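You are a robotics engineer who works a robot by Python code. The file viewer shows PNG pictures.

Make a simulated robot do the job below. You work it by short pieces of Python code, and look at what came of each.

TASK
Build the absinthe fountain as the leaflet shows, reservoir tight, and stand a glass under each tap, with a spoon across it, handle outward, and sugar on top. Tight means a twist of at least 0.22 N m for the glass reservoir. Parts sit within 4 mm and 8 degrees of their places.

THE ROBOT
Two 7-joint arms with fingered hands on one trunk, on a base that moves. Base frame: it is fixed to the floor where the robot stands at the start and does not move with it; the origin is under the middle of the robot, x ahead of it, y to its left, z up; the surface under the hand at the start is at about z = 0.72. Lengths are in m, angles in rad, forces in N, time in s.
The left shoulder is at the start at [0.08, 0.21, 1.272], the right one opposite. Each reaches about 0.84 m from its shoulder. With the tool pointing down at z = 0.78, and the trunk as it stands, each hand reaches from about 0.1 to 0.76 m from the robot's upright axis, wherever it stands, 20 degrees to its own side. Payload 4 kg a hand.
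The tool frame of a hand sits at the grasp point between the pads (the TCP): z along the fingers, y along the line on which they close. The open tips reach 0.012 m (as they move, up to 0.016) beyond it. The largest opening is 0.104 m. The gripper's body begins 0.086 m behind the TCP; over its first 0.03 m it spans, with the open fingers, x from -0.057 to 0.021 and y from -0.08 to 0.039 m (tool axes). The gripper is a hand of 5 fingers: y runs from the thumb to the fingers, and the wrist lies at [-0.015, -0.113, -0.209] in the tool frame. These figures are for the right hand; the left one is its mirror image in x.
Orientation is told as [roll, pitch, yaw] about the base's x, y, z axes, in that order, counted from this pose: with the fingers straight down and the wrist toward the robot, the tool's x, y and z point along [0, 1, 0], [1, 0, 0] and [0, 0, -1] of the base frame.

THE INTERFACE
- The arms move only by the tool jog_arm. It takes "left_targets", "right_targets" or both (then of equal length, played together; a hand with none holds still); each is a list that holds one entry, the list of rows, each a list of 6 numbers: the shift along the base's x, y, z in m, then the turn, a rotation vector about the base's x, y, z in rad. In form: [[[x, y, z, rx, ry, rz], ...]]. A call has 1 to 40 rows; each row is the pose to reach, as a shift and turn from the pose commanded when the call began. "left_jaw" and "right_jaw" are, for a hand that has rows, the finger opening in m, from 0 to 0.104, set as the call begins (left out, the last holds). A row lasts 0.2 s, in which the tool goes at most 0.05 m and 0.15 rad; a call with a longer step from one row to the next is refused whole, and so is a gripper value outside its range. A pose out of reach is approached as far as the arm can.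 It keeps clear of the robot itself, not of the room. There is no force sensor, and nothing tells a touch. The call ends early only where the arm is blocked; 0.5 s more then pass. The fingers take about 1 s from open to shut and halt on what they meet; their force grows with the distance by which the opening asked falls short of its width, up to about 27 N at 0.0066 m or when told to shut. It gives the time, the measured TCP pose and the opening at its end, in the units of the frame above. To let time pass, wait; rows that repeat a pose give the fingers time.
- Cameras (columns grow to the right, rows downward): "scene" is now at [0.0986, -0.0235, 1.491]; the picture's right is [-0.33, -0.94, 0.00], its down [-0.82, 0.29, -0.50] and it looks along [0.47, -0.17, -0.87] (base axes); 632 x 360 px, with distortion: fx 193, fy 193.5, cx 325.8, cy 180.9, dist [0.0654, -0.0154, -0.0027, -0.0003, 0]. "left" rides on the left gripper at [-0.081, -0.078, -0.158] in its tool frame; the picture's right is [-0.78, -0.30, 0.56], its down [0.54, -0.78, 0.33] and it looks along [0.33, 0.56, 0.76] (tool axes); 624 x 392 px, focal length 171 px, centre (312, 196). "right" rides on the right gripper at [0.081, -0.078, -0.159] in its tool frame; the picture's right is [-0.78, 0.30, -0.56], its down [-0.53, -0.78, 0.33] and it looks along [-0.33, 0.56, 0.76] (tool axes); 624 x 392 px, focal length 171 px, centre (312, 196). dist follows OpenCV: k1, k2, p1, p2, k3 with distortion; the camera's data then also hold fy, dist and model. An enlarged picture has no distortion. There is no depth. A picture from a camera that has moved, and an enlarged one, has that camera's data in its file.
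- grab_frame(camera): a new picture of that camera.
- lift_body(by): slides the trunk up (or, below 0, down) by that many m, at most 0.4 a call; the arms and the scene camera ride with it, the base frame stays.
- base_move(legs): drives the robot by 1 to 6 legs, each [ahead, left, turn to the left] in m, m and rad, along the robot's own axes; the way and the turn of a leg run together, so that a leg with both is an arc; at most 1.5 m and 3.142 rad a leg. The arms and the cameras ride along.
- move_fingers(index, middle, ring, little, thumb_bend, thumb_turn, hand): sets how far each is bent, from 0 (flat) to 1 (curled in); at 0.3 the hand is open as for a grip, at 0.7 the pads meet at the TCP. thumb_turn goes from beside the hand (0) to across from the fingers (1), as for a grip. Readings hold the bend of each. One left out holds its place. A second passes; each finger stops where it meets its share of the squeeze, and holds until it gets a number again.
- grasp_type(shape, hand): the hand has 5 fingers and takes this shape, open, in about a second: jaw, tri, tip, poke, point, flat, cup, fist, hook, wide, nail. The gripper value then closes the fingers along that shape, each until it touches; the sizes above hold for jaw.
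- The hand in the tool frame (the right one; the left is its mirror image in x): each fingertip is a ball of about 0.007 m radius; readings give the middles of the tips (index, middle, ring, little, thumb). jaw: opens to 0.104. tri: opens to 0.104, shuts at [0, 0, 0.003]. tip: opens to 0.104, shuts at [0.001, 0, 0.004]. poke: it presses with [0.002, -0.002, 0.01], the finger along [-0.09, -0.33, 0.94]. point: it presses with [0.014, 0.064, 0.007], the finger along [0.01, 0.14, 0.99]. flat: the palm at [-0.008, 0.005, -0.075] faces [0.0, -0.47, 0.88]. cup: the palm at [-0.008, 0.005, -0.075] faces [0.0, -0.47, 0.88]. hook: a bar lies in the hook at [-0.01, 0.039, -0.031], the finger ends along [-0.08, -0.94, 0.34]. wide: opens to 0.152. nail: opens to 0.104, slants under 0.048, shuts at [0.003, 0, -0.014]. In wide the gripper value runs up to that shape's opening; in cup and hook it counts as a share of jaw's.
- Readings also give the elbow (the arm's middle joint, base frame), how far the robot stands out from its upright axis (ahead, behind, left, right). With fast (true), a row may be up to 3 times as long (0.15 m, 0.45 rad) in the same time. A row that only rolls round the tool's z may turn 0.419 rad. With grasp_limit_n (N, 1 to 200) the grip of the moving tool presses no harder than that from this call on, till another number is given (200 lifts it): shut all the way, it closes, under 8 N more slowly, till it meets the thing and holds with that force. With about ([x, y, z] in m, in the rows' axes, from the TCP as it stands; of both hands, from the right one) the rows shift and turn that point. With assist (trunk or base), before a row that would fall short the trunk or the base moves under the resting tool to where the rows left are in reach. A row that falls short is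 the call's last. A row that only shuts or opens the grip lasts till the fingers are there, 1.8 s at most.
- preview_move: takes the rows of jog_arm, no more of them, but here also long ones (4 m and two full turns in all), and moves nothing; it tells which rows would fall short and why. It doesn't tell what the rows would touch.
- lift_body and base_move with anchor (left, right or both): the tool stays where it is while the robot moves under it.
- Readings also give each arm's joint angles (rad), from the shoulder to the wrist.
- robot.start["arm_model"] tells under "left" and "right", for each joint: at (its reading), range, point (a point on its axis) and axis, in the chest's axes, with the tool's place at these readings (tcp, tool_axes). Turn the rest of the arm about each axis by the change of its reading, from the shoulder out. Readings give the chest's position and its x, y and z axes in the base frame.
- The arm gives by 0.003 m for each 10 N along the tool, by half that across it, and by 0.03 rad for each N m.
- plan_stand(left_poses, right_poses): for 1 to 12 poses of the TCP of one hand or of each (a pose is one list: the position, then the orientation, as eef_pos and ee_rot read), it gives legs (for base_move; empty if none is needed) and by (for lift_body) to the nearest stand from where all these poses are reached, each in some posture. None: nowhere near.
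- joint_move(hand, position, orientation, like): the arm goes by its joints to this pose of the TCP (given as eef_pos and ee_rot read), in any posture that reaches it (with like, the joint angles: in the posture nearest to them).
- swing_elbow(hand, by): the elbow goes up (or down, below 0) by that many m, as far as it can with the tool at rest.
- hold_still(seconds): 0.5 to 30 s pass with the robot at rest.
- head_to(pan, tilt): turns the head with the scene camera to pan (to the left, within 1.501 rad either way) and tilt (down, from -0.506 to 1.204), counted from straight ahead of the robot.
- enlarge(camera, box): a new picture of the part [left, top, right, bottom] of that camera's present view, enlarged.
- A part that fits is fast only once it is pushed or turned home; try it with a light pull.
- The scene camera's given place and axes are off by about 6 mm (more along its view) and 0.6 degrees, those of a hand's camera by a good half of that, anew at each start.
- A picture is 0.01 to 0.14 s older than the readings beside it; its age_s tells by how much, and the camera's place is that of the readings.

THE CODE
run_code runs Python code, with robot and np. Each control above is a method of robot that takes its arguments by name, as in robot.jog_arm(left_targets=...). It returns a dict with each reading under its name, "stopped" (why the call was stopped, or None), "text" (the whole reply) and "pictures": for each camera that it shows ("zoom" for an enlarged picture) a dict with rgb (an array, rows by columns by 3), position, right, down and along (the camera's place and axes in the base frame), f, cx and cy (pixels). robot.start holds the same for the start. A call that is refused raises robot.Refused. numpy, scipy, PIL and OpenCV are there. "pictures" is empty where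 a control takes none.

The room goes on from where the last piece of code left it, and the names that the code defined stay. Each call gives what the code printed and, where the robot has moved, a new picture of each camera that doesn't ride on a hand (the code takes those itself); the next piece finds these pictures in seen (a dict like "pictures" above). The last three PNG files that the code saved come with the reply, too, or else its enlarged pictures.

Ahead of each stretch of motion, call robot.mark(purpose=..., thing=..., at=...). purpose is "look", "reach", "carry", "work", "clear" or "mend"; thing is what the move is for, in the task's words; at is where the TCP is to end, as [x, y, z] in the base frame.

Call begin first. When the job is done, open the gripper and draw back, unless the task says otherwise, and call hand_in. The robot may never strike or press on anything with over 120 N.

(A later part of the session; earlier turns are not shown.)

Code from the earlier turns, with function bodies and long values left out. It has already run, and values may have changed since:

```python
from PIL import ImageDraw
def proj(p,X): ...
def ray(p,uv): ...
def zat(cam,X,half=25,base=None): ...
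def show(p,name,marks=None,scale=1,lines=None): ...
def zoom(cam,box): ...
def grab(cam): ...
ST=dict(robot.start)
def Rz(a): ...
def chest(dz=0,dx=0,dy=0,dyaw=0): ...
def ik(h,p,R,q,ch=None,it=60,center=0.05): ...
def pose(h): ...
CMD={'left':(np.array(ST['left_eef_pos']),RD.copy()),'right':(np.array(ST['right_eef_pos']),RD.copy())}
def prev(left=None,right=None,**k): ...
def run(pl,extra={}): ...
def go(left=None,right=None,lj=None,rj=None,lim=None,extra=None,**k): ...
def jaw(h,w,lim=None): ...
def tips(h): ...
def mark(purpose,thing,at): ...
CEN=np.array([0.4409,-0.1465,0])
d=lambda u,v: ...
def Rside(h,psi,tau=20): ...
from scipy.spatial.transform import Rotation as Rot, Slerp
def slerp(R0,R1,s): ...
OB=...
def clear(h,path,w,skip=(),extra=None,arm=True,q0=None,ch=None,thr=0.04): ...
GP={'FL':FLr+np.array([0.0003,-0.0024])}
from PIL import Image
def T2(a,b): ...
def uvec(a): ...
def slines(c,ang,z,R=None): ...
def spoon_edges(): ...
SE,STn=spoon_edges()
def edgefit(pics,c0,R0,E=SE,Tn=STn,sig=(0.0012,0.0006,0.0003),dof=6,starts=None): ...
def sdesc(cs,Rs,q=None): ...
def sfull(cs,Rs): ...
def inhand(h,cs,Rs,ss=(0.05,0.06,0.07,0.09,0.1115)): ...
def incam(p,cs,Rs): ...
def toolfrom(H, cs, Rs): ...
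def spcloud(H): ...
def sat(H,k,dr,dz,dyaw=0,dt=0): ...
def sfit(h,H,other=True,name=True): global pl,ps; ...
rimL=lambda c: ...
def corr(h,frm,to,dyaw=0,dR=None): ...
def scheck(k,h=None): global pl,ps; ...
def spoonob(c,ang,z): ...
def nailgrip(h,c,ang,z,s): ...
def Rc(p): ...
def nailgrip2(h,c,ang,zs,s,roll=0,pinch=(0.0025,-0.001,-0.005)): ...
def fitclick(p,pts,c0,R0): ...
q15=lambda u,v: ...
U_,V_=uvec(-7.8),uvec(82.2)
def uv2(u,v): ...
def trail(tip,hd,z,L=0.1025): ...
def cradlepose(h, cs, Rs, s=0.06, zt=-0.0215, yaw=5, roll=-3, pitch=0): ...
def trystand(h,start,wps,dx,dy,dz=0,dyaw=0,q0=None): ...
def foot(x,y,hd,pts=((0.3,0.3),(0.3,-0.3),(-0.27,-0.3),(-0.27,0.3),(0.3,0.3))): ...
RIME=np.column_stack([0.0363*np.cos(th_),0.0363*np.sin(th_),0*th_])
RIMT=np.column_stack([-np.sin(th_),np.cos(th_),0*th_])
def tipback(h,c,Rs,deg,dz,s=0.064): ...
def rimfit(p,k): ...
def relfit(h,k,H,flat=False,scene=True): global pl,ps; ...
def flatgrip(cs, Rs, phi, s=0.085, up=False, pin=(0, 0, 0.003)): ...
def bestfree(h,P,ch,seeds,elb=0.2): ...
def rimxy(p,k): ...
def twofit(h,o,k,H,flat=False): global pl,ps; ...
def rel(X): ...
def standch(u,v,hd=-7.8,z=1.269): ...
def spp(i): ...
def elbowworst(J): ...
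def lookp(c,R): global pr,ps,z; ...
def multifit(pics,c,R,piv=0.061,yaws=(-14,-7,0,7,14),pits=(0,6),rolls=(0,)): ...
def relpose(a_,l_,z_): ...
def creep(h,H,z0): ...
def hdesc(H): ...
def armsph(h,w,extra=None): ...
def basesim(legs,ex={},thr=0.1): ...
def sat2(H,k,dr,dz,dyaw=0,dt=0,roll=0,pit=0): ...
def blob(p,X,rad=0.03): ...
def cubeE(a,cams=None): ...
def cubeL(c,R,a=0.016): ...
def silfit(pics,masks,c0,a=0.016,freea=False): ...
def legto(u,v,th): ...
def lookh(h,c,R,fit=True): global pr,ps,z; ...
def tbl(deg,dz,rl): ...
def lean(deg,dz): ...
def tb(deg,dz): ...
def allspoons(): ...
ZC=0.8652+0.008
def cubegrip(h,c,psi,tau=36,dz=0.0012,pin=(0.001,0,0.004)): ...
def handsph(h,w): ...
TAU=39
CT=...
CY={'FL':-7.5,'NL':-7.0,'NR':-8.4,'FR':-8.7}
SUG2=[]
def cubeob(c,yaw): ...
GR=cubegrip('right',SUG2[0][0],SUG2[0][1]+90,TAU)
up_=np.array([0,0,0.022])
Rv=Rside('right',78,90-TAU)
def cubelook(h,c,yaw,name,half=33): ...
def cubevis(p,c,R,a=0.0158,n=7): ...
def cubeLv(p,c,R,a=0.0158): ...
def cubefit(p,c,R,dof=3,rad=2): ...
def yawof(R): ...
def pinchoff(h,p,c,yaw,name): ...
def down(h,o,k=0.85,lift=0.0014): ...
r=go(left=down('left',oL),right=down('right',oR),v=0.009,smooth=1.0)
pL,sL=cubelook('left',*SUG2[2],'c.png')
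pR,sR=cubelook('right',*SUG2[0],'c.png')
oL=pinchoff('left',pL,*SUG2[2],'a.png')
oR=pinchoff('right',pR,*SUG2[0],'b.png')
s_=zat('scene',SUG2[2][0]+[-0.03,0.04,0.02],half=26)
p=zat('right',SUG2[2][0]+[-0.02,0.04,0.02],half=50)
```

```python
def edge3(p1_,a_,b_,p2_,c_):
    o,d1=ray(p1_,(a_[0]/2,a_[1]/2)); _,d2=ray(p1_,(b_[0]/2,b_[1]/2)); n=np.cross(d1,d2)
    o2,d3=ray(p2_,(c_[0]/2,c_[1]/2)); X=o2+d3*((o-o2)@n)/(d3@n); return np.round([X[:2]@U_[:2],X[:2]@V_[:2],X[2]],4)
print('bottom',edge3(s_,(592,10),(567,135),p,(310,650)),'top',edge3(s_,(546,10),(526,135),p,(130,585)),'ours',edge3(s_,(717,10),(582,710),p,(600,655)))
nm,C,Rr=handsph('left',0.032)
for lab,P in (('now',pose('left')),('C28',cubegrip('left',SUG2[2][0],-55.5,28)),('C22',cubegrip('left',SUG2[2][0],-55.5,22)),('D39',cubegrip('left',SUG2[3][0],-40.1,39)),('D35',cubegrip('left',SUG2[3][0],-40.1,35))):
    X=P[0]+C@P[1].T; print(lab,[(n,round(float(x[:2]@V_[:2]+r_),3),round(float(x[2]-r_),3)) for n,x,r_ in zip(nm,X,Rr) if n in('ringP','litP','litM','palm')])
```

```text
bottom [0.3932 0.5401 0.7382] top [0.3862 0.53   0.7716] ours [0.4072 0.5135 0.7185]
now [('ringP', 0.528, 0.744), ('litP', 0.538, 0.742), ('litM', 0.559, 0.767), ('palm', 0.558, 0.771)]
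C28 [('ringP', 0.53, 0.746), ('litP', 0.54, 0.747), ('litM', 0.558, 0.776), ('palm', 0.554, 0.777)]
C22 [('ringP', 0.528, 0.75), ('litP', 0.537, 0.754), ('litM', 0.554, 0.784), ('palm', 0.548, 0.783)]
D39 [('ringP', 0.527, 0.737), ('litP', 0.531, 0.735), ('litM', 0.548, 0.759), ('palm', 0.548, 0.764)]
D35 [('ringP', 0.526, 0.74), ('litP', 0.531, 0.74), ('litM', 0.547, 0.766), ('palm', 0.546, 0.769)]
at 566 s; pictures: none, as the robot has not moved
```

```python
OB['ntable']=np.array([[*uv2(u,v)[:2],z_] for u in np.arange(0.2,0.9,0.004) for v,z_ in [(0.536,zz) for zz in np.arange(0.70,0.773,0.004)]+[(vv,0.773) for vv in np.arange(0.54,0.70,0.008)]])
p1,R1=CMD['left']; p2,R2=CMD['right']
mark('mend','left hand on the neighbouring table rim',p1+[0,-0.005,0.04])
r=go(left=[(p1+[0,-0.003,0.012],R1),(p1+[0.0,-0.008,0.04],R1)],right=[(p2+[-0.0015,0,0],R2)],v=0.015,smooth=1.0)
mark('reach','sugar cube',p2)
r=jaw('right',0.0,lim=5)
print(ST['right_width'],ST['right_fingertips'],ST['left_eef_pos'],np.round(CMD['left'][0],4))
pR=zat('right',SUG2[0][0]+[0,0,0.004],half=33); oR=pinchoff('right',pR,*SUG2[0],'b.png')
```

```text
0.0142 [[0.0011, 0.0116, 0.004], [-0.008, -0.0029, -0.0494], [-0.025, -0.0086, -0.057], [-0.036, -0.008, -0.0638], [-0.0001, -0.0148, 0.0033]] [0.5204, 0.3984, 0.7751] [0.5209 0.3978 0.7752]
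right cube [0.4604 0.3081 0.7308] yaw -9.5 q 0.54 cube - tips [-0.9 -3.1 -0.2] pinch line yaw -10.7
at 568 s; pictures: scene, b.png
```

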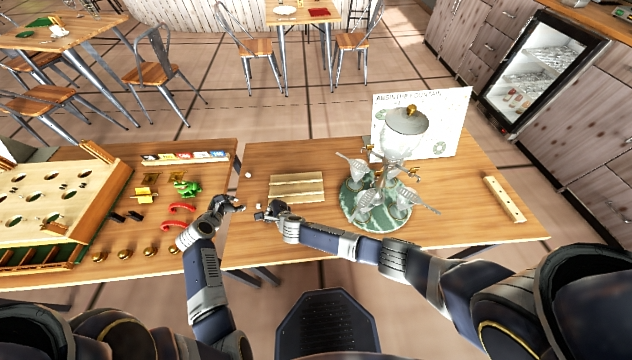

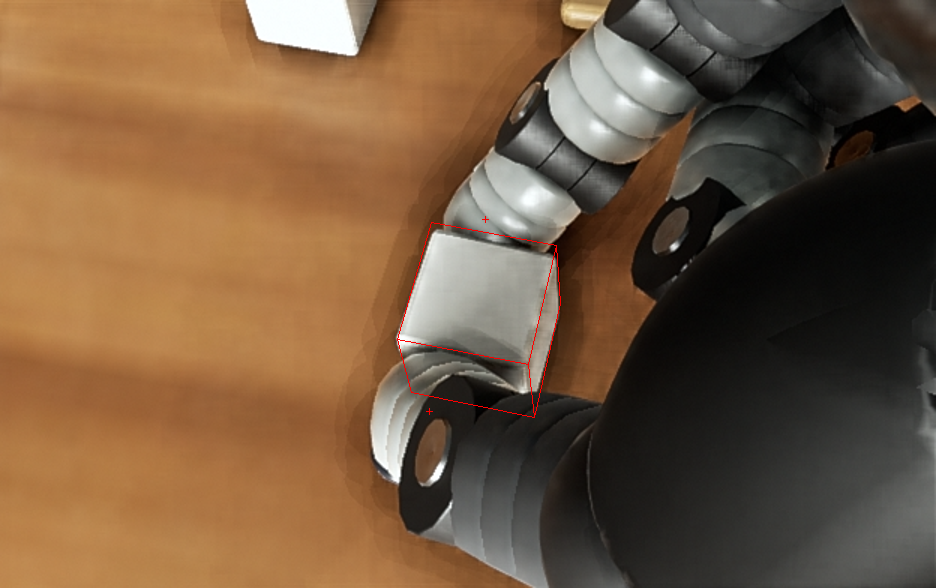

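```python
def campose(p): return np.array(p['position'],float),np.column_stack([p['right'],p['down'],p['along']])
BOX={'right':[236,178,340,244],'left':[284,178,388,244]}
def incam(p,c,R): o,Rc0=campose(p); return Rc0.T@(c-o),Rc0.T@R
def outcam(p,Hc): o,Rc0=campose(p); return o+Rc0@Hc[0],Rc0@Hc[1]
HC={}; HT={}
def keep(h,p,c,yaw):
    HC[h]=incam(p,c,Rz(yaw)); pt,Rt=pose(h); HT[h]=(Rt.T@(c-pt),Rt.T@Rz(yaw))
keep('right',pR,oR[0],oR[1]); zA=zoom('right',BOX['right'])
p2,R2=CMD['right']
mark('carry','sugar to the far-right spoon',cubegrip('right',[*CT['FR'],ZC],82.2,TAU)[0])
r=go(right=[(p2+[0,0,0.03],R2)],v=0.012,smooth=1.0)
zB=zoom('right',BOX['right']); c_,R_=outcam(zB,HC['right'])
Image.fromarray(np.hstack([zA['rgb'],np.asarray(show(zB,None,lines=cubeLv(zB,c_,R_)))])).save('a.png'); print(ST['right_width'])
```

```text
0.0104
at 570 s; pictures: scene, a.png
```

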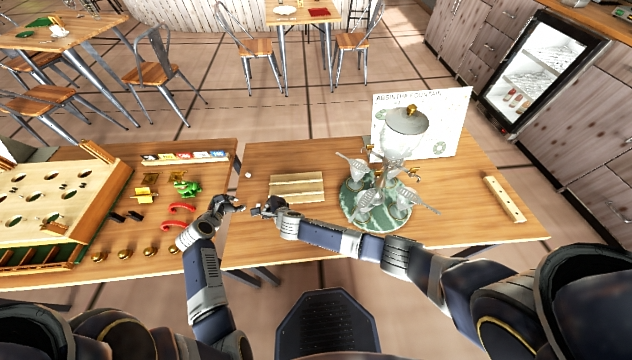

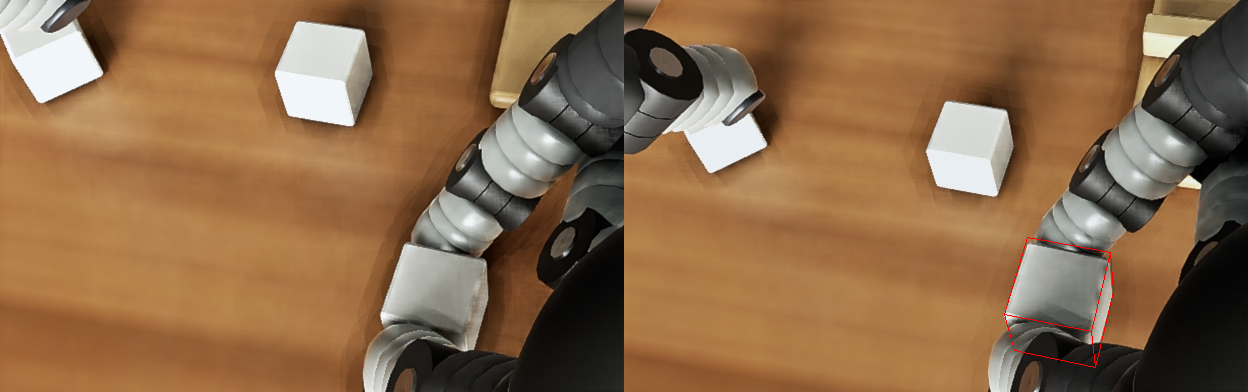

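```python
OB.pop('cA',None)
def cat(h,k,psi,back=0,dz=0,side=0):
    # tool pose for the held cube over spoon k; its yaw is the nearest quarter turn
    R0=Rside(h,psi,90-TAUS[h]); Rc0=R0@HT[h][1]; dy=(CY[k]-yawof(Rc0)+45)%90-45
    R=Rz(dy)@R0; c=np.array([*(CT[k]-back*uvec(psi)+side*uvec(psi+90)),ZC+dz])
    return (c-R@HT[h][0],R)
TAUS={'left':39,'right':39}
F=cat('right','FR',82.2,0,0.008)
wr=[([*uv2(0.36,0.31)[:2],0.85],GR[1]),([*uv2(0.28,0.12)[:2],0.945],Rv),([*uv2(0.28,-0.16)[:2],0.945],Rv),([*uv2(0.36,-0.29)[:2],0.935],F[1]),cat('right','FR',82.2,0.10,0.035,0.01),cat('right','FR',82.2,0.03,0.013),F]
GL=cubegrip('left',SUG2[2][0],SUG2[2][1]-0.7,TAU)
p1,R1=CMD['left']
wl=[(p1+[0,-0.003,0.03],R1,0.006),(GL[0]+[-0.005,-0.005,0.07],slerp(R1,GL[1],0.6)),(GL[0]+[0,0,0.045],GL[1]),(GL[0]+up_,GL[1])]
pl_=prev(left=wl,right=wr,v=0.04,w=0.14)
q_=clear('left',pl_['left']+[GL],0.032,thr=0.04); print(np.round(q_,2)); q_=clear('right',pl_['right'],0.016,thr=0.07); print(np.round(q_,2))
q=np.array(ST['right_joint angles'])
for p_,R_ in pl_['right'][::2]:
    q,e,m,J=ik('right',p_,R_,q,chest(),it=30); print(np.round(p_,3),np.round(J[3],2),'%.3f %.2f'%elbowworst(J),'m %.2f'%m)
```

```text
28 rows: every row is in reach
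left fingertips at the last pose, as now bent (base frame): [[0.508, 0.422, 0.752], [0.491, 0.378, 0.786], [0.478, 0.365, 0.782], [0.468, 0.357, 0.779], [0.534, 0.383, 0.753]]
right fingertips at the last pose, as now bent (base frame): [[0.518, -0.229, 0.88], [0.494, -0.27, 0.922], [0.488, -0.287, 0.917], [0.484, -0.298, 0.914], [0.493, -0.225, 0.88]]
left 29 rows: {'cB': (15, 'thIP', 28), 'cC': (8, 'thumb', 28), 'ntable': (9, 'litP', 0), 'table': (2, 'tip', 28)}
[-0.7   0.63  1.11  0.83 -1.54 -1.32  2.76]
right 28 rows: {'fountain': (21, 'cam', 27), 'gB': (19, 'tip', 26), 'sNR': (65, 'thumb', 18), 'sFR': (10, 'thumb', 27), 'sNL': (58, 'arm', 0), 'cB': (51, 'tip', 0), 'table': (42, 'tip', 0)}
[ 0.96  0.72 -0.71  1.09  1.21 -1.16 -0.14]
[0.455 0.302 0.774] [ 0.14 -0.05  0.95] 0.056 0.18 m 1.14
[0.414 0.27  0.829] [ 0.08 -0.07  0.93] 0.031 0.22 m 1.03
[0.375 0.219 0.871] [-0.   -0.06  0.93] 0.037 0.25 m 0.71
[0.339 0.157 0.904] [-0.07 -0.02  0.94] 0.077 0.27 m 0.44
[0.303 0.095 0.937] [-0.11 -0.01  0.96] 0.127 0.28 m 0.22
[0.285 0.02  0.945] [-0.1   0.    0.96] 0.146 0.29 m 0.18
[ 0.275 -0.058  0.945] [-0.06 -0.01  0.94] 0.111 0.28 m 0.28
[ 0.264 -0.137  0.945] [ 0.02 -0.03  0.93] 0.060 0.27 m 0.08
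[ 0.264 -0.214  0.944] [ 0.03 -0.1   0.93] 0.029 0.25 m 0.04
[ 0.295 -0.286  0.939] [ 0.03 -0.17  0.95] 0.036 0.22 m 0.18
[ 0.342 -0.334  0.931] [ 0.03 -0.22  0.98] 0.044 0.19 m 0.36
[ 0.42  -0.331  0.92 ] [ 0.07 -0.24  1.  ] 0.040 0.17 m 0.56
[ 0.485 -0.312  0.906] [ 0.11 -0.25  1.02] 0.031 0.15 m 0.71
[ 0.504 -0.244  0.886] [ 0.1  -0.22  0.99] 0.004 0.17 m 0.81
at 570 s; pictures: scene
```

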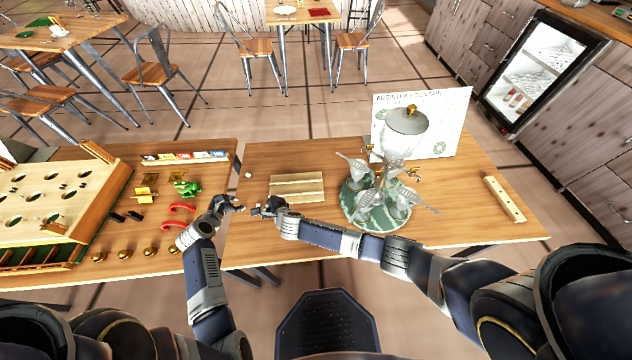

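```python
mark('carry','sugar to the far-right spoon',F[0])
r=go(left=wl,right=wr,v=0.04,w=0.14)
for h in ('left','right'): print(ST[h+'_eef_pos'],np.round(CMD[h][0],4),ST[h+'_elbow'],ST[h+'_width'])
SPN={'FL':(np.array([0.5248,-0.0853,0.8652]),37.8),'NL':(np.array([0.3784,-0.0635,0.8652]),129.0),'NR':(np.array([0.3576,-0.2104,0.8652]),-144.0),'FR':(np.array([0.5048,-0.2320,0.8652]),-54.7)}
def sugrel(h,k,name='a.png',fitcube=True):
    cs,ys=SPN[k]; p=zat(h,cs+np.array([*(0.012*uvec(ys)),0.003]),half=62)
    a,Ra,qa=max((edgefit([p],cs+np.array(o_)/1000,Rz(ys)) for o_ in ((0,0,0),(2,2,0),(-2,2,0),(2,-2,0),(-2,-2,0))),key=lambda t:t[2])
    c,R=outcam(p,HC[h])
    if fitcube:
        E,T=cubevis(p,c,R); c2,R2,q2=edgefit([p],c,R,E=E,Tn=T,dof=3,sig=(0.0004,0.0002)); print('cube refit moves',np.round((c2-c)*1000,1),'%.1f q %.2f'%(yawof(R2)-yawof(R),q2))
    # put the picture on the known spoon
    dR=Rz(ys-yawof(Ra)); cw=cs+dR@(c-a); Rw=dR@R
    print('spoon in cam',np.round((a-cs)*1000,1),'yaw %.1f tilt %.1f %.1f q %.2f'%(yawof(Ra)-ys,np.degrees(np.arcsin(Ra[2,0])),np.degrees(np.arcsin(Ra[2,1])),qa),'| cube to target',np.round((cw-[*CT[k],ZC])*1000,1),'yaw err %.1f tilt'%((yawof(Rw)-CY[k]+45)%90-45),np.round(np.degrees(Rw[:2,2]),1))
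    show(p,name,scale=1.5,lines=sfull(a,Ra)+cubeLv(p,c,R)); return cw,Rw
cw,Rw=sugrel('right','FR')
pL=zat('left',SUG2[2][0]+[0,0,0.008],half=33); oL=pinchoff('left',pL,*SUG2[2],'b.png')
```

```text
[0.521, 0.4014, 0.7545] [0.5199 0.4018 0.7565] [0.1937, 0.358, 0.9482] 0.0316
[0.5063, -0.2306, 0.8828] [ 0.5065 -0.2309  0.8839] [0.143, -0.1499, 0.9698] 0.0123
cube refit moves [-0.   0.4  0. ] -2.4 q 0.48
spoon in cam [ 2.2  0.3 -0.3] yaw 6.1 tilt -3.5 4.0 q 0.37 | cube to target [-1.5  0.7  7.9] yaw err -6.0 tilt [-0.1 -0.2]
left cube [0.5225 0.403  0.7308] yaw 34.3 q 0.56 cube - tips [ -1.1   0.4 -20.9] pinch line yaw 123.3
at 576 s; pictures: scene, a.png, b.png
```

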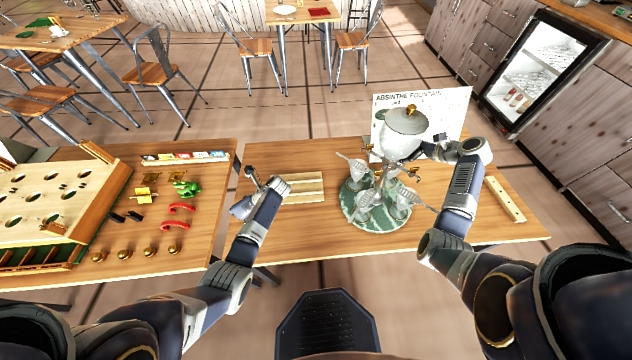

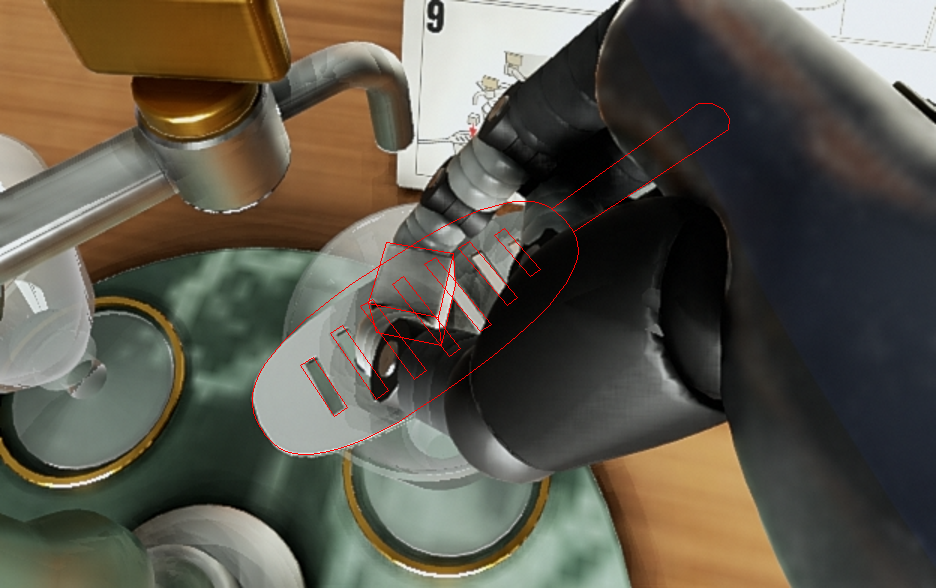

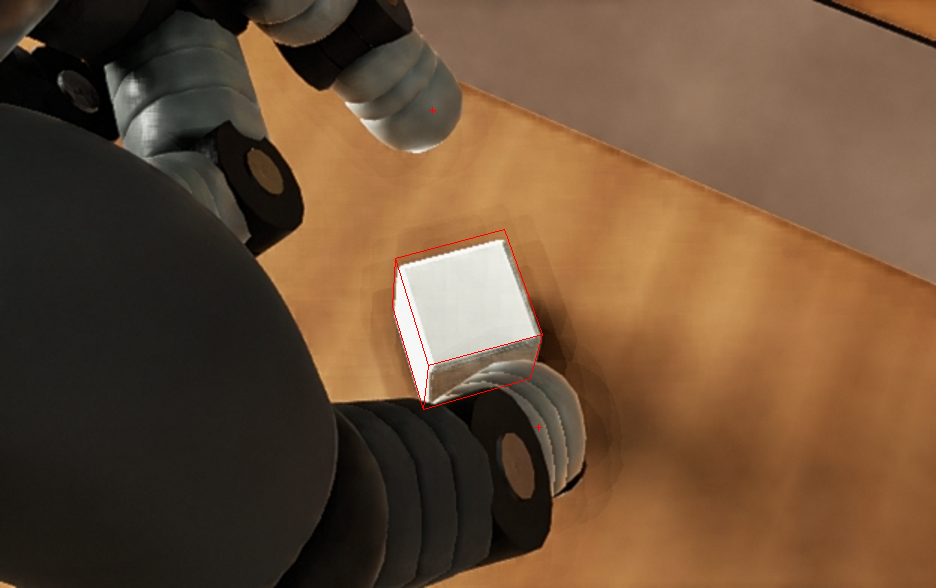

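```python
def handmask(h,p,X,w=0.016):
    # True where a world point is not hidden by the hand or the held cube
    nm,C,Rr=handsph(h,w); pt,Rt=pose(h); Y=pt+C@Rt.T; keep_=[i for i,n in enumerate(nm) if n not in('cam','brk','wrist','neck','palm2')]
    Y=Y[keep_]; Rr=Rr[keep_]+0.003; c,R=outcam(p,HC[h]); Y=np.vstack([Y,c,pt+Rt@np.array([0,-0.04,-0.052])]); Rr=np.r_[Rr,0.0135,0.022]
    o=np.array(p['position']); dX=X-o; dX/=np.linalg.norm(dX,axis=1)[:,None]
    dist=np.linalg.norm(np.cross(dX[:,None,:],(Y-o)[None]),axis=2)
    return (dist>Rr[None]).all(1)
def sugrel(h,k,name='a.png'):
    cs,ys=SPN[k]; p=zat(h,cs+np.array([0,0,0.003]),half=50); Rs=Rz(ys)
    m=handmask(h,p,cs+SE@Rs.T); g=np.array([*GP[k],0.8626]); mr=handmask(h,p,g+RIME)&(np.abs((RIME@Rs)[:,1])>0.019)
    E=np.vstack([SE[m]@Rs.T,(g-cs+RIME)[mr]]); T=np.vstack([STn[m]@Rs.T,RIMT[mr]])
    res=[]
    for dz in (-0.003,-0.0015,0,0.0015,0.003):
        a,Ra,qa=edgefit([p],cs+[0,0,dz],np.eye(3),E=E,Tn=T,dof=3,sig=(0.0008,0.0004,0.0002),starts=[(0,0,0),(2,0,0),(-2,0,0),(0,2,0),(0,-2,0)]); res.append((qa,a,Ra))
    print('  '.join('%s %.1f q%.2f'%(np.round((a-cs)*1000,1),yawof(Ra),qa) for qa,a,Ra in res))
    qa,a,Ra=max(res,key=lambda t:t[0]-25*abs(t[1][2]-cs[2])**1*0.2)
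    c,R=outcam(p,HC[h]); E2,T2=cubevis(p,c,R); c2,R2,q2=edgefit([p],c,R,E=E2,Tn=T2,dof=3,sig=(0.0004,0.0002))
    cw=cs+(c2-a); Rw=R2
    print('cube refit',np.round((c2-c)*1000,1),'%.1f q %.2f'%(yawof(R2)-yawof(R),q2),'| cube to target',np.round((cw-[*CT[k],ZC])*1000,1),'yaw err %.1f tilt'%((yawof(Rw)-CY[k]+45)%90-45),np.round(np.degrees(Rw[:2,2]),1))
    im=show(p,None,scale=1.5,lines=cubeLv(p,c2,R2)); dr=ImageDraw.Draw(im)
    for u,v in (np.array(proj(p,a+E@Ra.T))+0.5)*1.5-0.5: dr.point((u,v),fill=(255,0,0)); dr.point((u+1,v),fill=(255,0,0))
    im.save(name); return cw,Rw
cw,Rw=sugrel('right','FR')
z=zoom('right',BOX['right']); show(z,'b.png',scale=1.5)
```

```text
[ 1.5 -0.3 -3. ] -0.3 q0.64  [ 1.  -0.7 -1.5] -0.2 q0.73  [ 0.4 -1.1  0. ] -0.2 q0.78  [-0.3 -1.5  1.5] -0.3 q0.76  [-0.9 -2.1  3. ] -0.8 q0.76
cube refit [0.7 0.2 0. ] -0.6 q 0.49 | cube to target [0.8 2.2 7.7] yaw err -0.5 tilt [-0.1 -0.2]
at 576 s; pictures: a.png, b.png
```

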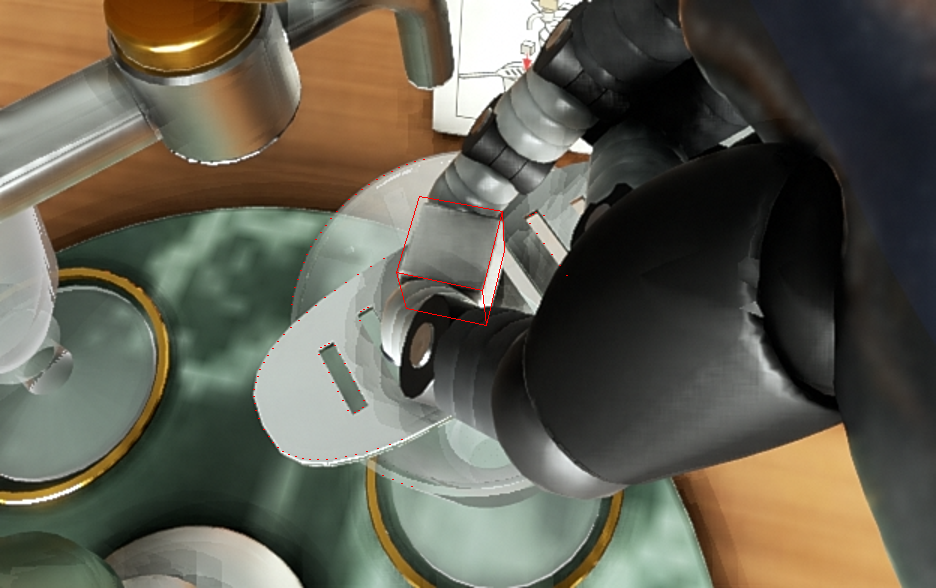

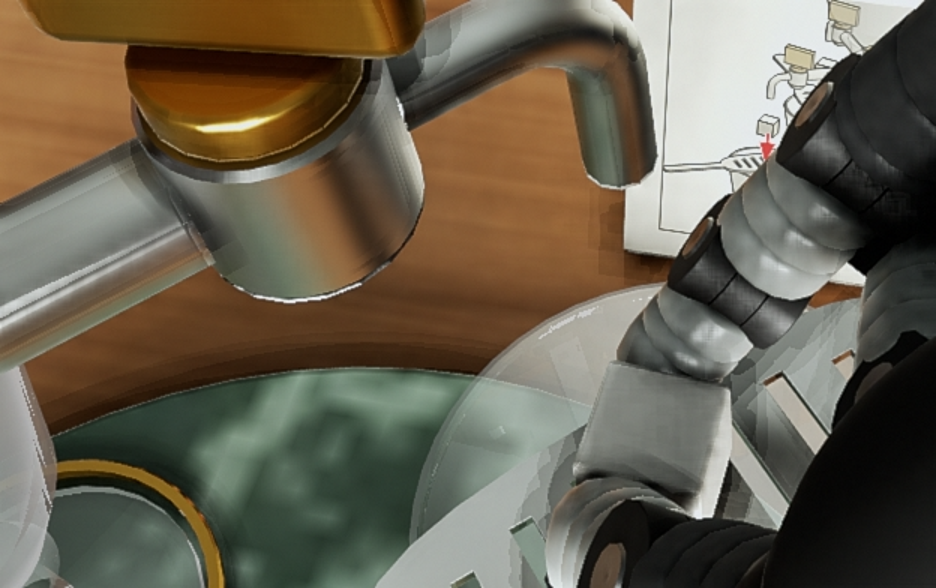

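```python
TIPC={}
def settips(h,p,ui,ut):
    o,Rc0=campose(p); t=tips(h); out=[]
    for X,uv in ((t[0],ui),(t[4],ut)):
        o_,dv=ray(p,d(*uv)); dv=dv/np.linalg.norm(dv); out.append(Rc0.T@(dv*np.linalg.norm(X-o)))
    TIPC[h]=np.array(out)
def pinchoff(h,p,c,yaw,name):
    c2,R2,q=cubefit(p,c,Rz(yaw)); t=tips(h)[[0,4]]
    if h in TIPC: o,Rc0=campose(p); t=o+TIPC[h]@Rc0.T
    mid=t.mean(0)
    print(h,'cube',np.round(c2,4),'yaw %.1f q %.2f'%(yawof(R2),q),'cube - tips',np.round((c2-mid)*1000,1),'pinch line yaw %.1f'%np.degrees(np.arctan2(*(t[0]-t[1])[1::-1])))
    show(p,name,scale=1.5,lines=cubeLv(p,c2,R2),marks=list(t)); return c2,yawof(R2),c2-mid
settips('left',pL,(413,103),(527,421)); oL=pinchoff('left',pL,*SUG2[2],'b.png')
p2,R2=CMD['right']; s_=np.array([-0.0005,-0.0021,0])
r=go(left=down('left',oL,lift=0.0008),right=[(p2+s_+[0,0,-0.002],R2),(p2+s_+[0,0,-0.0065],R2)],v=0.009,smooth=1.0)
for h in ('left','right'): print(ST[h+'_eef_pos'],np.round(CMD[h][0],4))
cw,Rw=sugrel('right','FR')
pL=zat('left',SUG2[2][0]+[0,0,0.008],half=33); oL=pinchoff('left',pL,*SUG2[2],'b.png')
```

```text
left cube [0.5225 0.403  0.7308] yaw 34.3 q 0.56 cube - tips [  1.1   0.2 -21.2] pinch line yaw 124.8
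[0.5205, 0.4029, 0.7347] [0.5208 0.402  0.7361]
[0.5053, -0.2321, 0.8754] [ 0.506  -0.233   0.8774]
[ 1.2 -0.4 -3. ] 2.1 q0.56  [ 0.3 -0.9 -1.5] 0.7 q0.63  [-0.4 -1.3  0. ] 0.4 q0.71  [-1.  -1.9  1.5] -0.0 q0.74  [-1.6 -2.4  3. ] -0.1 q0.72
cube refit [0.7 0.1 0. ] -1.3 q 0.48 | cube to target [0.7 0.7 0.6] yaw err -1.2 tilt [-0.  -0.3]
left cube [0.5239 0.4017 0.7308] yaw 34.0 q 0.71 cube - tips [ 0.5 -0.9 -1. ] pinch line yaw 124.7
at 578 s; pictures: scene, a.png, b.png
```

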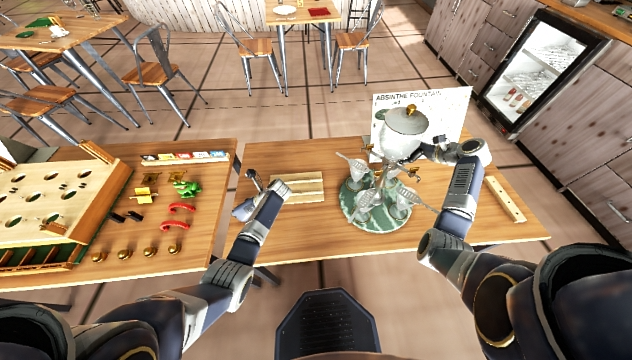

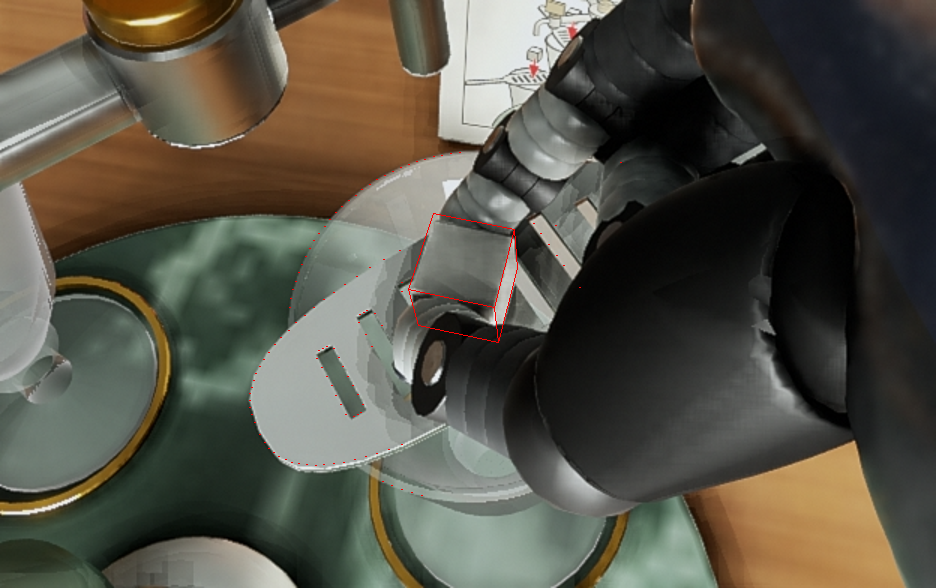

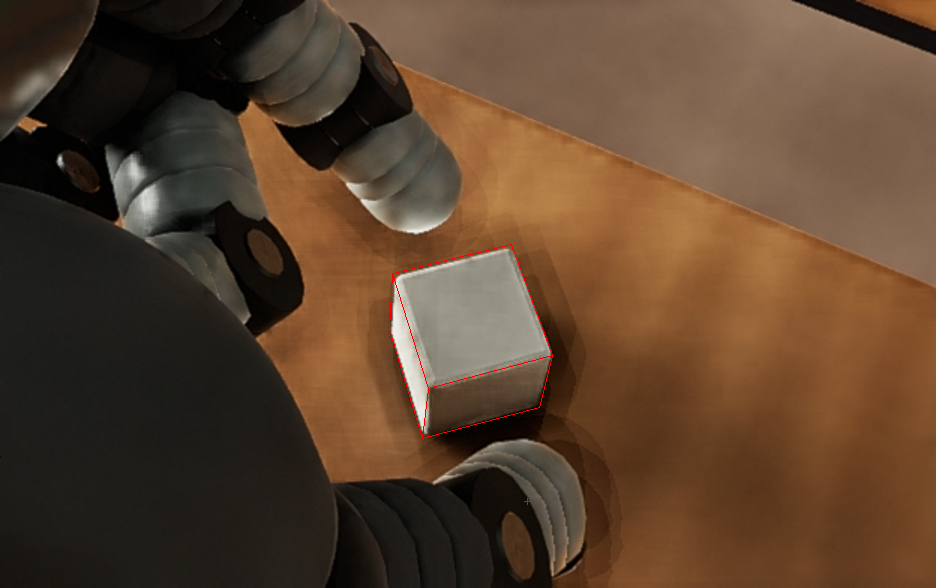

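```python
mark('carry','sugar onto the far-right spoon',CMD['right'][0])
r=run({'left':[CMD['left']],'right':[CMD['right']]},{'left_jaw':0.0,'right_jaw':0.032,'grasp_limit_n':5})
for h in ('left','right'): print(ST[h+'_width'],ST[h+'_fingertips'][0],ST[h+'_fingertips'][4])
cw,Rw=sugrel('right','FR')
pL=zat('left',SUG2[2][0]+[0,0,0.004],half=33); oL=pinchoff('left',pL,*SUG2[2],'b.png')
```

```text
0.0082 [-0.0011, 0.0122, 0.0052] [-0.0004, -0.014, 0.0029]
0.0314 [0.0, 0.0234, 0.0048] [0.0, -0.0237, 0.0029]
[ 1.1 -0.4 -3. ] -0.1 q0.54  [ 0.2 -0.9 -1.5] 0.3 q0.60  [-0.5 -1.3  0. ] 0.3 q0.68  [-1.1 -1.8  1.5] 0.2 q0.72  [-1.7 -2.2  3. ] 0.1 q0.70
cube refit [-0.4  0.3  0. ] 0.0 q 0.59 | cube to target [-0.4  0.8  0.4] yaw err 0.2 tilt [ 0.  -0.3]
left cube [0.524  0.4012 0.7308] yaw 31.3 q 0.53 cube - tips [ 0.5 -1.9 -1.5] pinch line yaw 124.7
at 579 s; pictures: scene, a.png, b.png
```

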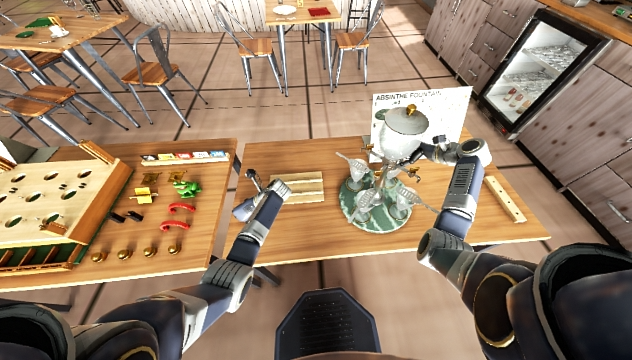

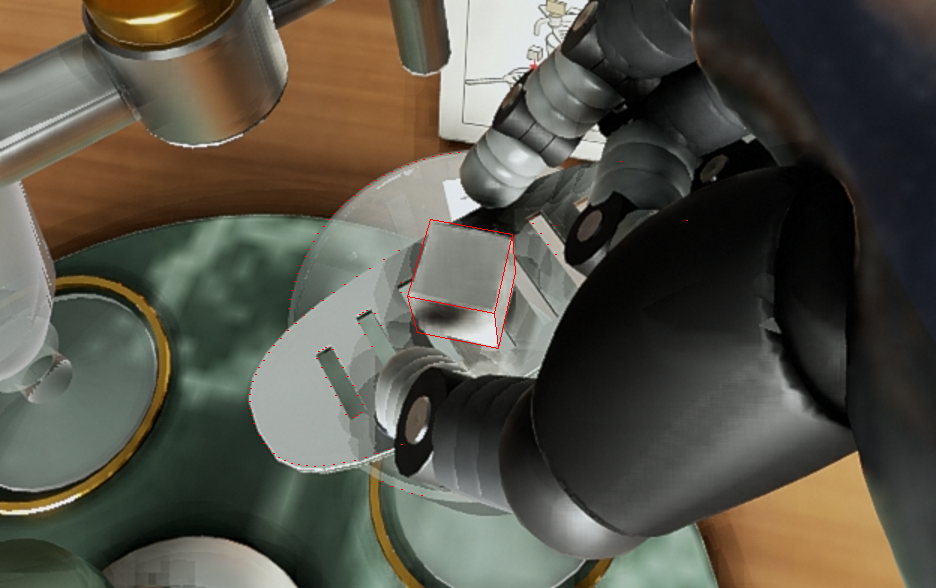

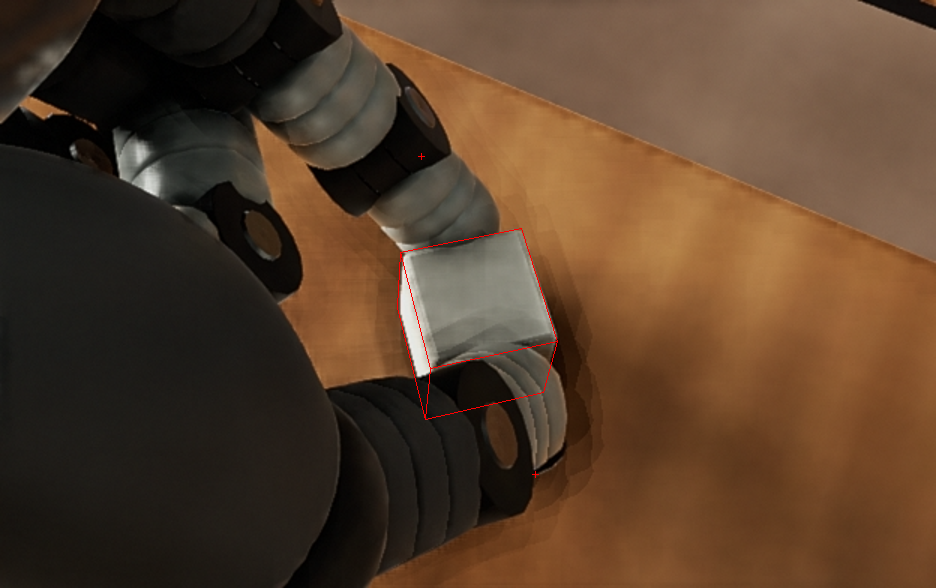

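```python
keep('left',pL,oL[0],oL[1]); zA=zoom('left',BOX['left'])
def backout(h,psi):
    p2,R2=CMD[h]; b_=np.array([*uvec(psi+180),0])
    return [(p2+[0,0,0.004]+0.002*b_,R2,0.005),(p2+[0,0,0.012]+0.022*b_,R2,0.012),(p2+[0,0,0.035]+0.09*b_,R2,0.03)]
p1,R1=CMD['left']
wr=backout('right',80)
mark('clear','sugar on the far-right spoon',wr[-1][0])
r=go(left=[(p1+[0,0,0.045],R1)],right=wr,v=0.012,smooth=1.0)
def sugcheck(k,cams,name='a.png'):
    cs,ys=SPN[k]; ims=[]; out=[]
    for cam in cams:
        c0=np.array([*CT[k],ZC]); p=zat(cam,c0+np.array([*(0.008*uvec(ys)),0]),half=16 if cam=='scene' else 40); Rs=Rz(ys)
        X=cs+SE@Rs.T; o=np.array(p['position']); dX=X-o; dX/=np.linalg.norm(dX,axis=1)[:,None]; m=np.linalg.norm(np.cross(dX,c0-o),axis=1)>0.013
        a,Ra,qa=edgefit([p],cs,Rs,E=SE[m],Tn=STn[m],dof=3,sig=(0.0008,0.0004,0.0002),starts=[(0,0,0),(2,0,0),(-2,0,0),(0,2,0),(0,-2,0)])
        c2,R2,q2=cubefit(p,c0+(a-cs),Rz(CY[k]),rad=1.5)
        print(k,cam,'spoon',np.round((a-cs)[:2]*1000,1),'%.1f q %.2f'%((yawof(Ra)-ys+180)%360-180,qa),'| cube - spoon',np.round((c2-a)[:2]*1000,1),'cube - target',np.round((c2[:2]-(a-cs)[:2]-CT[k])*1000,1),'yaw %.1f q %.2f'%((yawof(R2)+7.8+45)%90-45,q2))
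        A_=np.zeros((392,632,3),np.uint8); B_=np.asarray(show(p,None,lines=cubeLv(p,c2,R2)+slines(a,0,a[2],Ra)[:1])); A_[:B_.shape[0],:B_.shape[1]]=B_; ims.append(A_)
    if name: Image.fromarray(np.hstack(ims)).save(name)
    return ims
_=sugcheck('FR',['right'])
zB=zoom('left',BOX['left']); c_,R_=outcam(zB,HC['left']); E,T=cubevis(zB,c_,R_)
Image.fromarray(np.hstack([zA['rgb'],np.asarray(show(zB,None,lines=cubeLv(zB,c_,R_)))])).save('b.png'); print(ST['left_width'])
```

```text
FR right spoon [-0.4 -1.6] 0.2 q 0.66 | cube - spoon [-0.1  1.7] cube - target [0.1 0.7] yaw -0.4 q 0.49
0.0082
at 581 s; pictures: scene, a.png, b.png
```

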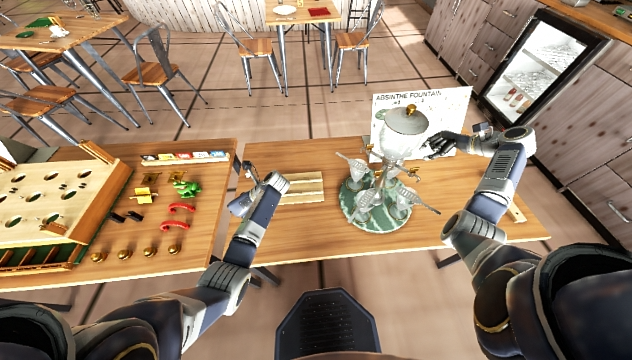

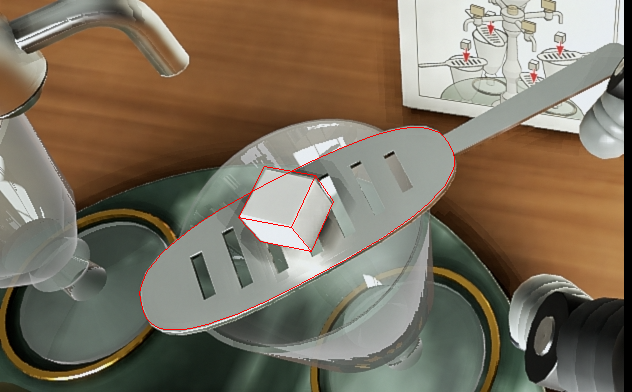

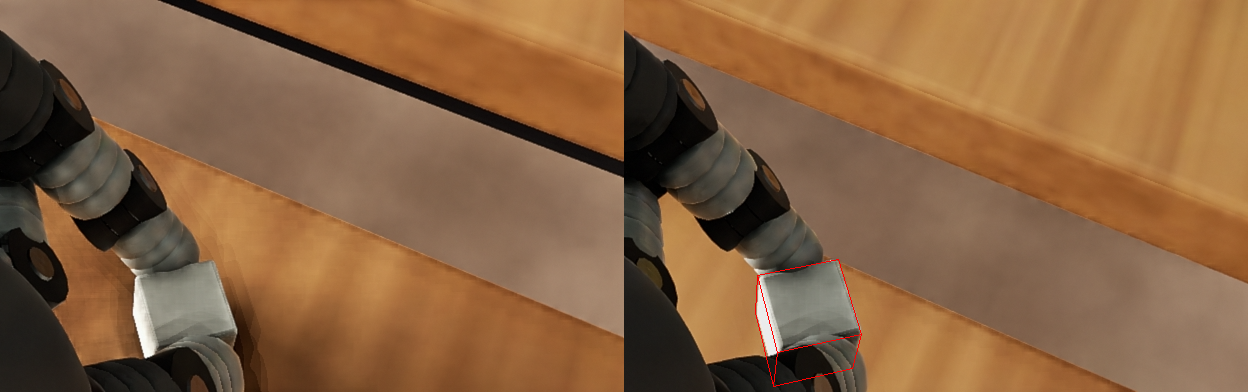

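```python
OB.pop('cC',None); OB['uFR']=cubeob(np.array([*CT['FR'],ZC]),-8)
F=cat('left','FL',-97.8,0,0.008); p1,R1=CMD['left']
wl=[([0.51,0.36,0.85],Rside('left',0,51)),([0.53,0.18,0.91],Rside('left',-70,51)),cat('left','FL',-97.8,0.10,0.035,-0.005),cat('left','FL',-97.8,0.03,0.013),F]
wr=[([*uv2(0.36,-0.30)[:2],0.935],Rv),([*uv2(0.28,-0.18)[:2],0.945],Rv)]
pl_=prev(left=wl,right=wr,v=0.04,w=0.14)
q_=clear('left',pl_['left'],0.016,thr=0.06); print(np.round(q_,2)); q_=clear('right',pl_['right'],0.032,thr=0.06); print(np.round(q_,2))
```

```text
22 rows: every row is in reach
left fingertips at the last pose, as now bent (base frame): [[0.538, -0.089, 0.882], [0.527, -0.041, 0.924], [0.525, -0.024, 0.92], [0.526, -0.012, 0.916], [0.512, -0.085, 0.883]]
right fingertips at the last pose, as now bent (base frame): [[0.276, -0.218, 0.941], [0.241, -0.25, 0.975], [0.234, -0.267, 0.971], [0.23, -0.279, 0.969], [0.23, -0.209, 0.942]]
left 22 rows: {'fountain': (23, 'cam', 21), 'gA': (22, 'tip', 20), 'sFL': (14, 'thumb', 21), 'cB': (55, 'thumb', 0), 'ntable': (51, 'tip', 0), 'table': (54, 'tip', 0)}
[-0.73  0.66  0.28  1.08 -0.   -0.83  0.71]
right 22 rows: {'sFR': (57, 'tip', 0)}
[ 1.36  0.24 -0.27  1.88  1.08 -1.97 -0.26]
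at 581 s; pictures: scene
```

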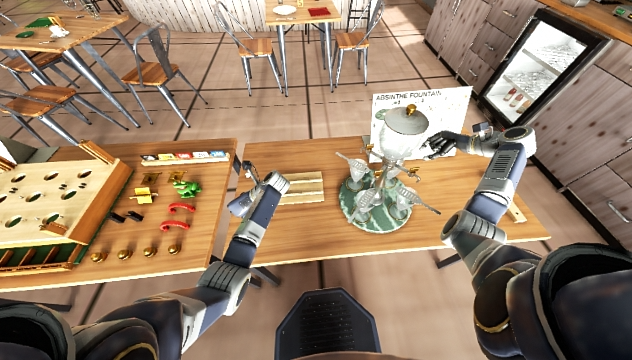

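```python
mark('carry','sugar to the far-left spoon',F[0])
r=go(left=wl,right=wr,v=0.04,w=0.14)
for h in ('left','right'): print(ST[h+'_eef_pos'],np.round(CMD[h][0],4),ST[h+'_elbow'],ST[h+'_width'])
cw,Rw=sugrel('left','FL')
s_=zat('scene',cw,half=16); show(s_,'b.png',scale=1.5,lines=cubeLv(s_,cw,Rw)+slines(SPN['FL'][0],0,0.8652,Rz(SPN['FL'][1]))[:1])
```

```text
[0.523, -0.0853, 0.8829] [ 0.5272 -0.0837  0.887 ] [0.251, 0.3071, 0.9829] 0.0092
[0.252, -0.2153, 0.9453] [ 0.253  -0.2163  0.945 ] [0.0321, -0.0985, 0.9288] 0.0317
[-0.2 -0.5 -3. ] -0.8 q0.58  [-0.9  0.1 -1.5] -0.7 q0.64  [-1.3  0.5  0. ] -0.8 q0.66  [-2.1  1.5  1.5] 0.3 q0.66  [-2.5  2.1  3. ] 0.4 q0.65
cube refit [ 0.4 -0.4  0. ] -0.7 q 0.49 | cube to target [-3.6 -3.2  3.7] yaw err -0.7 tilt [ 0.2 -0.1]
at 586 s; pictures: scene, a.png, b.png
```

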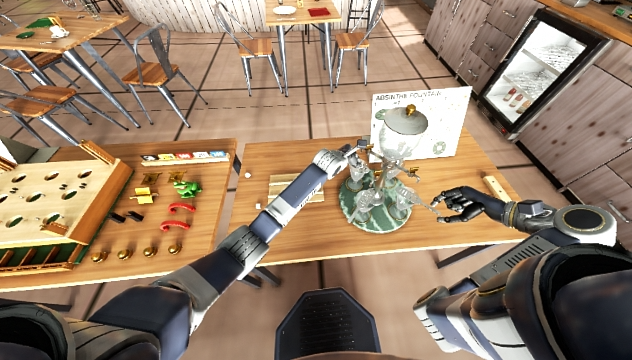

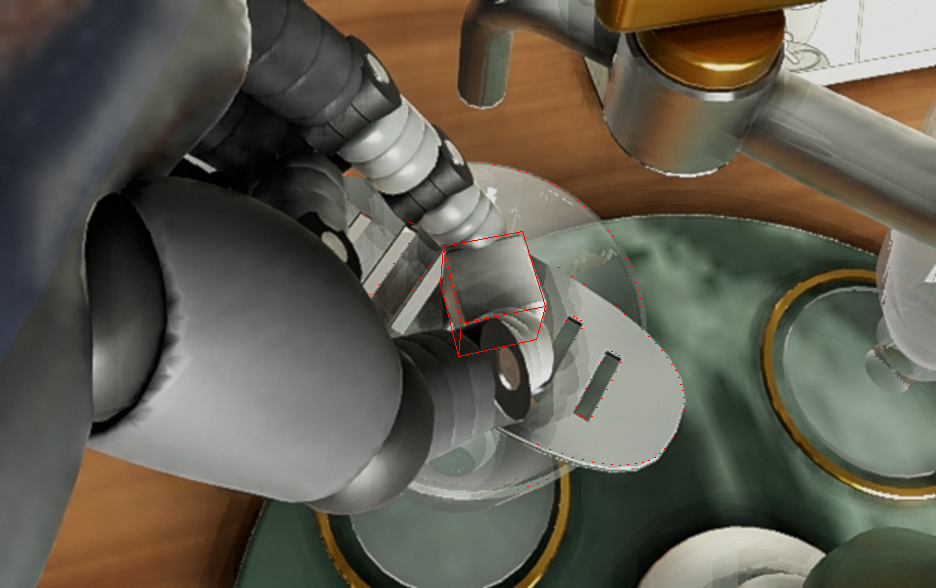

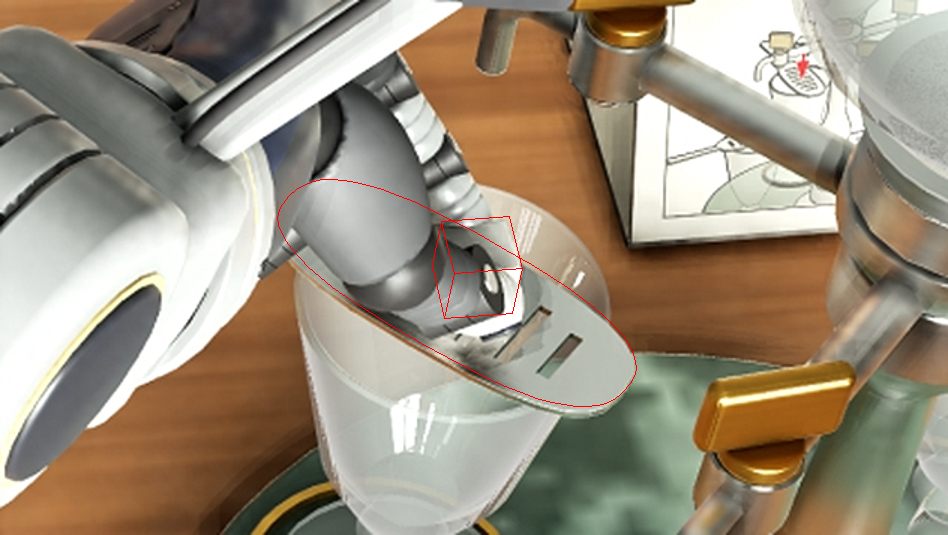

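```python
print(np.round(Rot.from_matrix(pose('left')[1]@CMD['left'][1].T).as_rotvec(degrees=True),2),ST['left_joint angles'],ST['chest position'])
cp=np.array(grab('left')['position']); print(np.round(cp,3),np.linalg.norm(cp[:2]-CEN[:2]))
s_=zat('scene',cp+[0.02,-0.03,-0.03],half=34); show(s_,'a.png',scale=1.5)
p=grab('right'); show(p,'b.png',scale=2)
```

```text
[ 0.11  0.16 -0.11] [-0.25, 0.705, -0.63, 1.087, 0.22, -0.794, 1.154] [-0.0278, 0.169, 1.2241]
[ 0.447 -0.045  1.057] 0.10175266241258098
at 586 s; pictures: a.png, b.png
```

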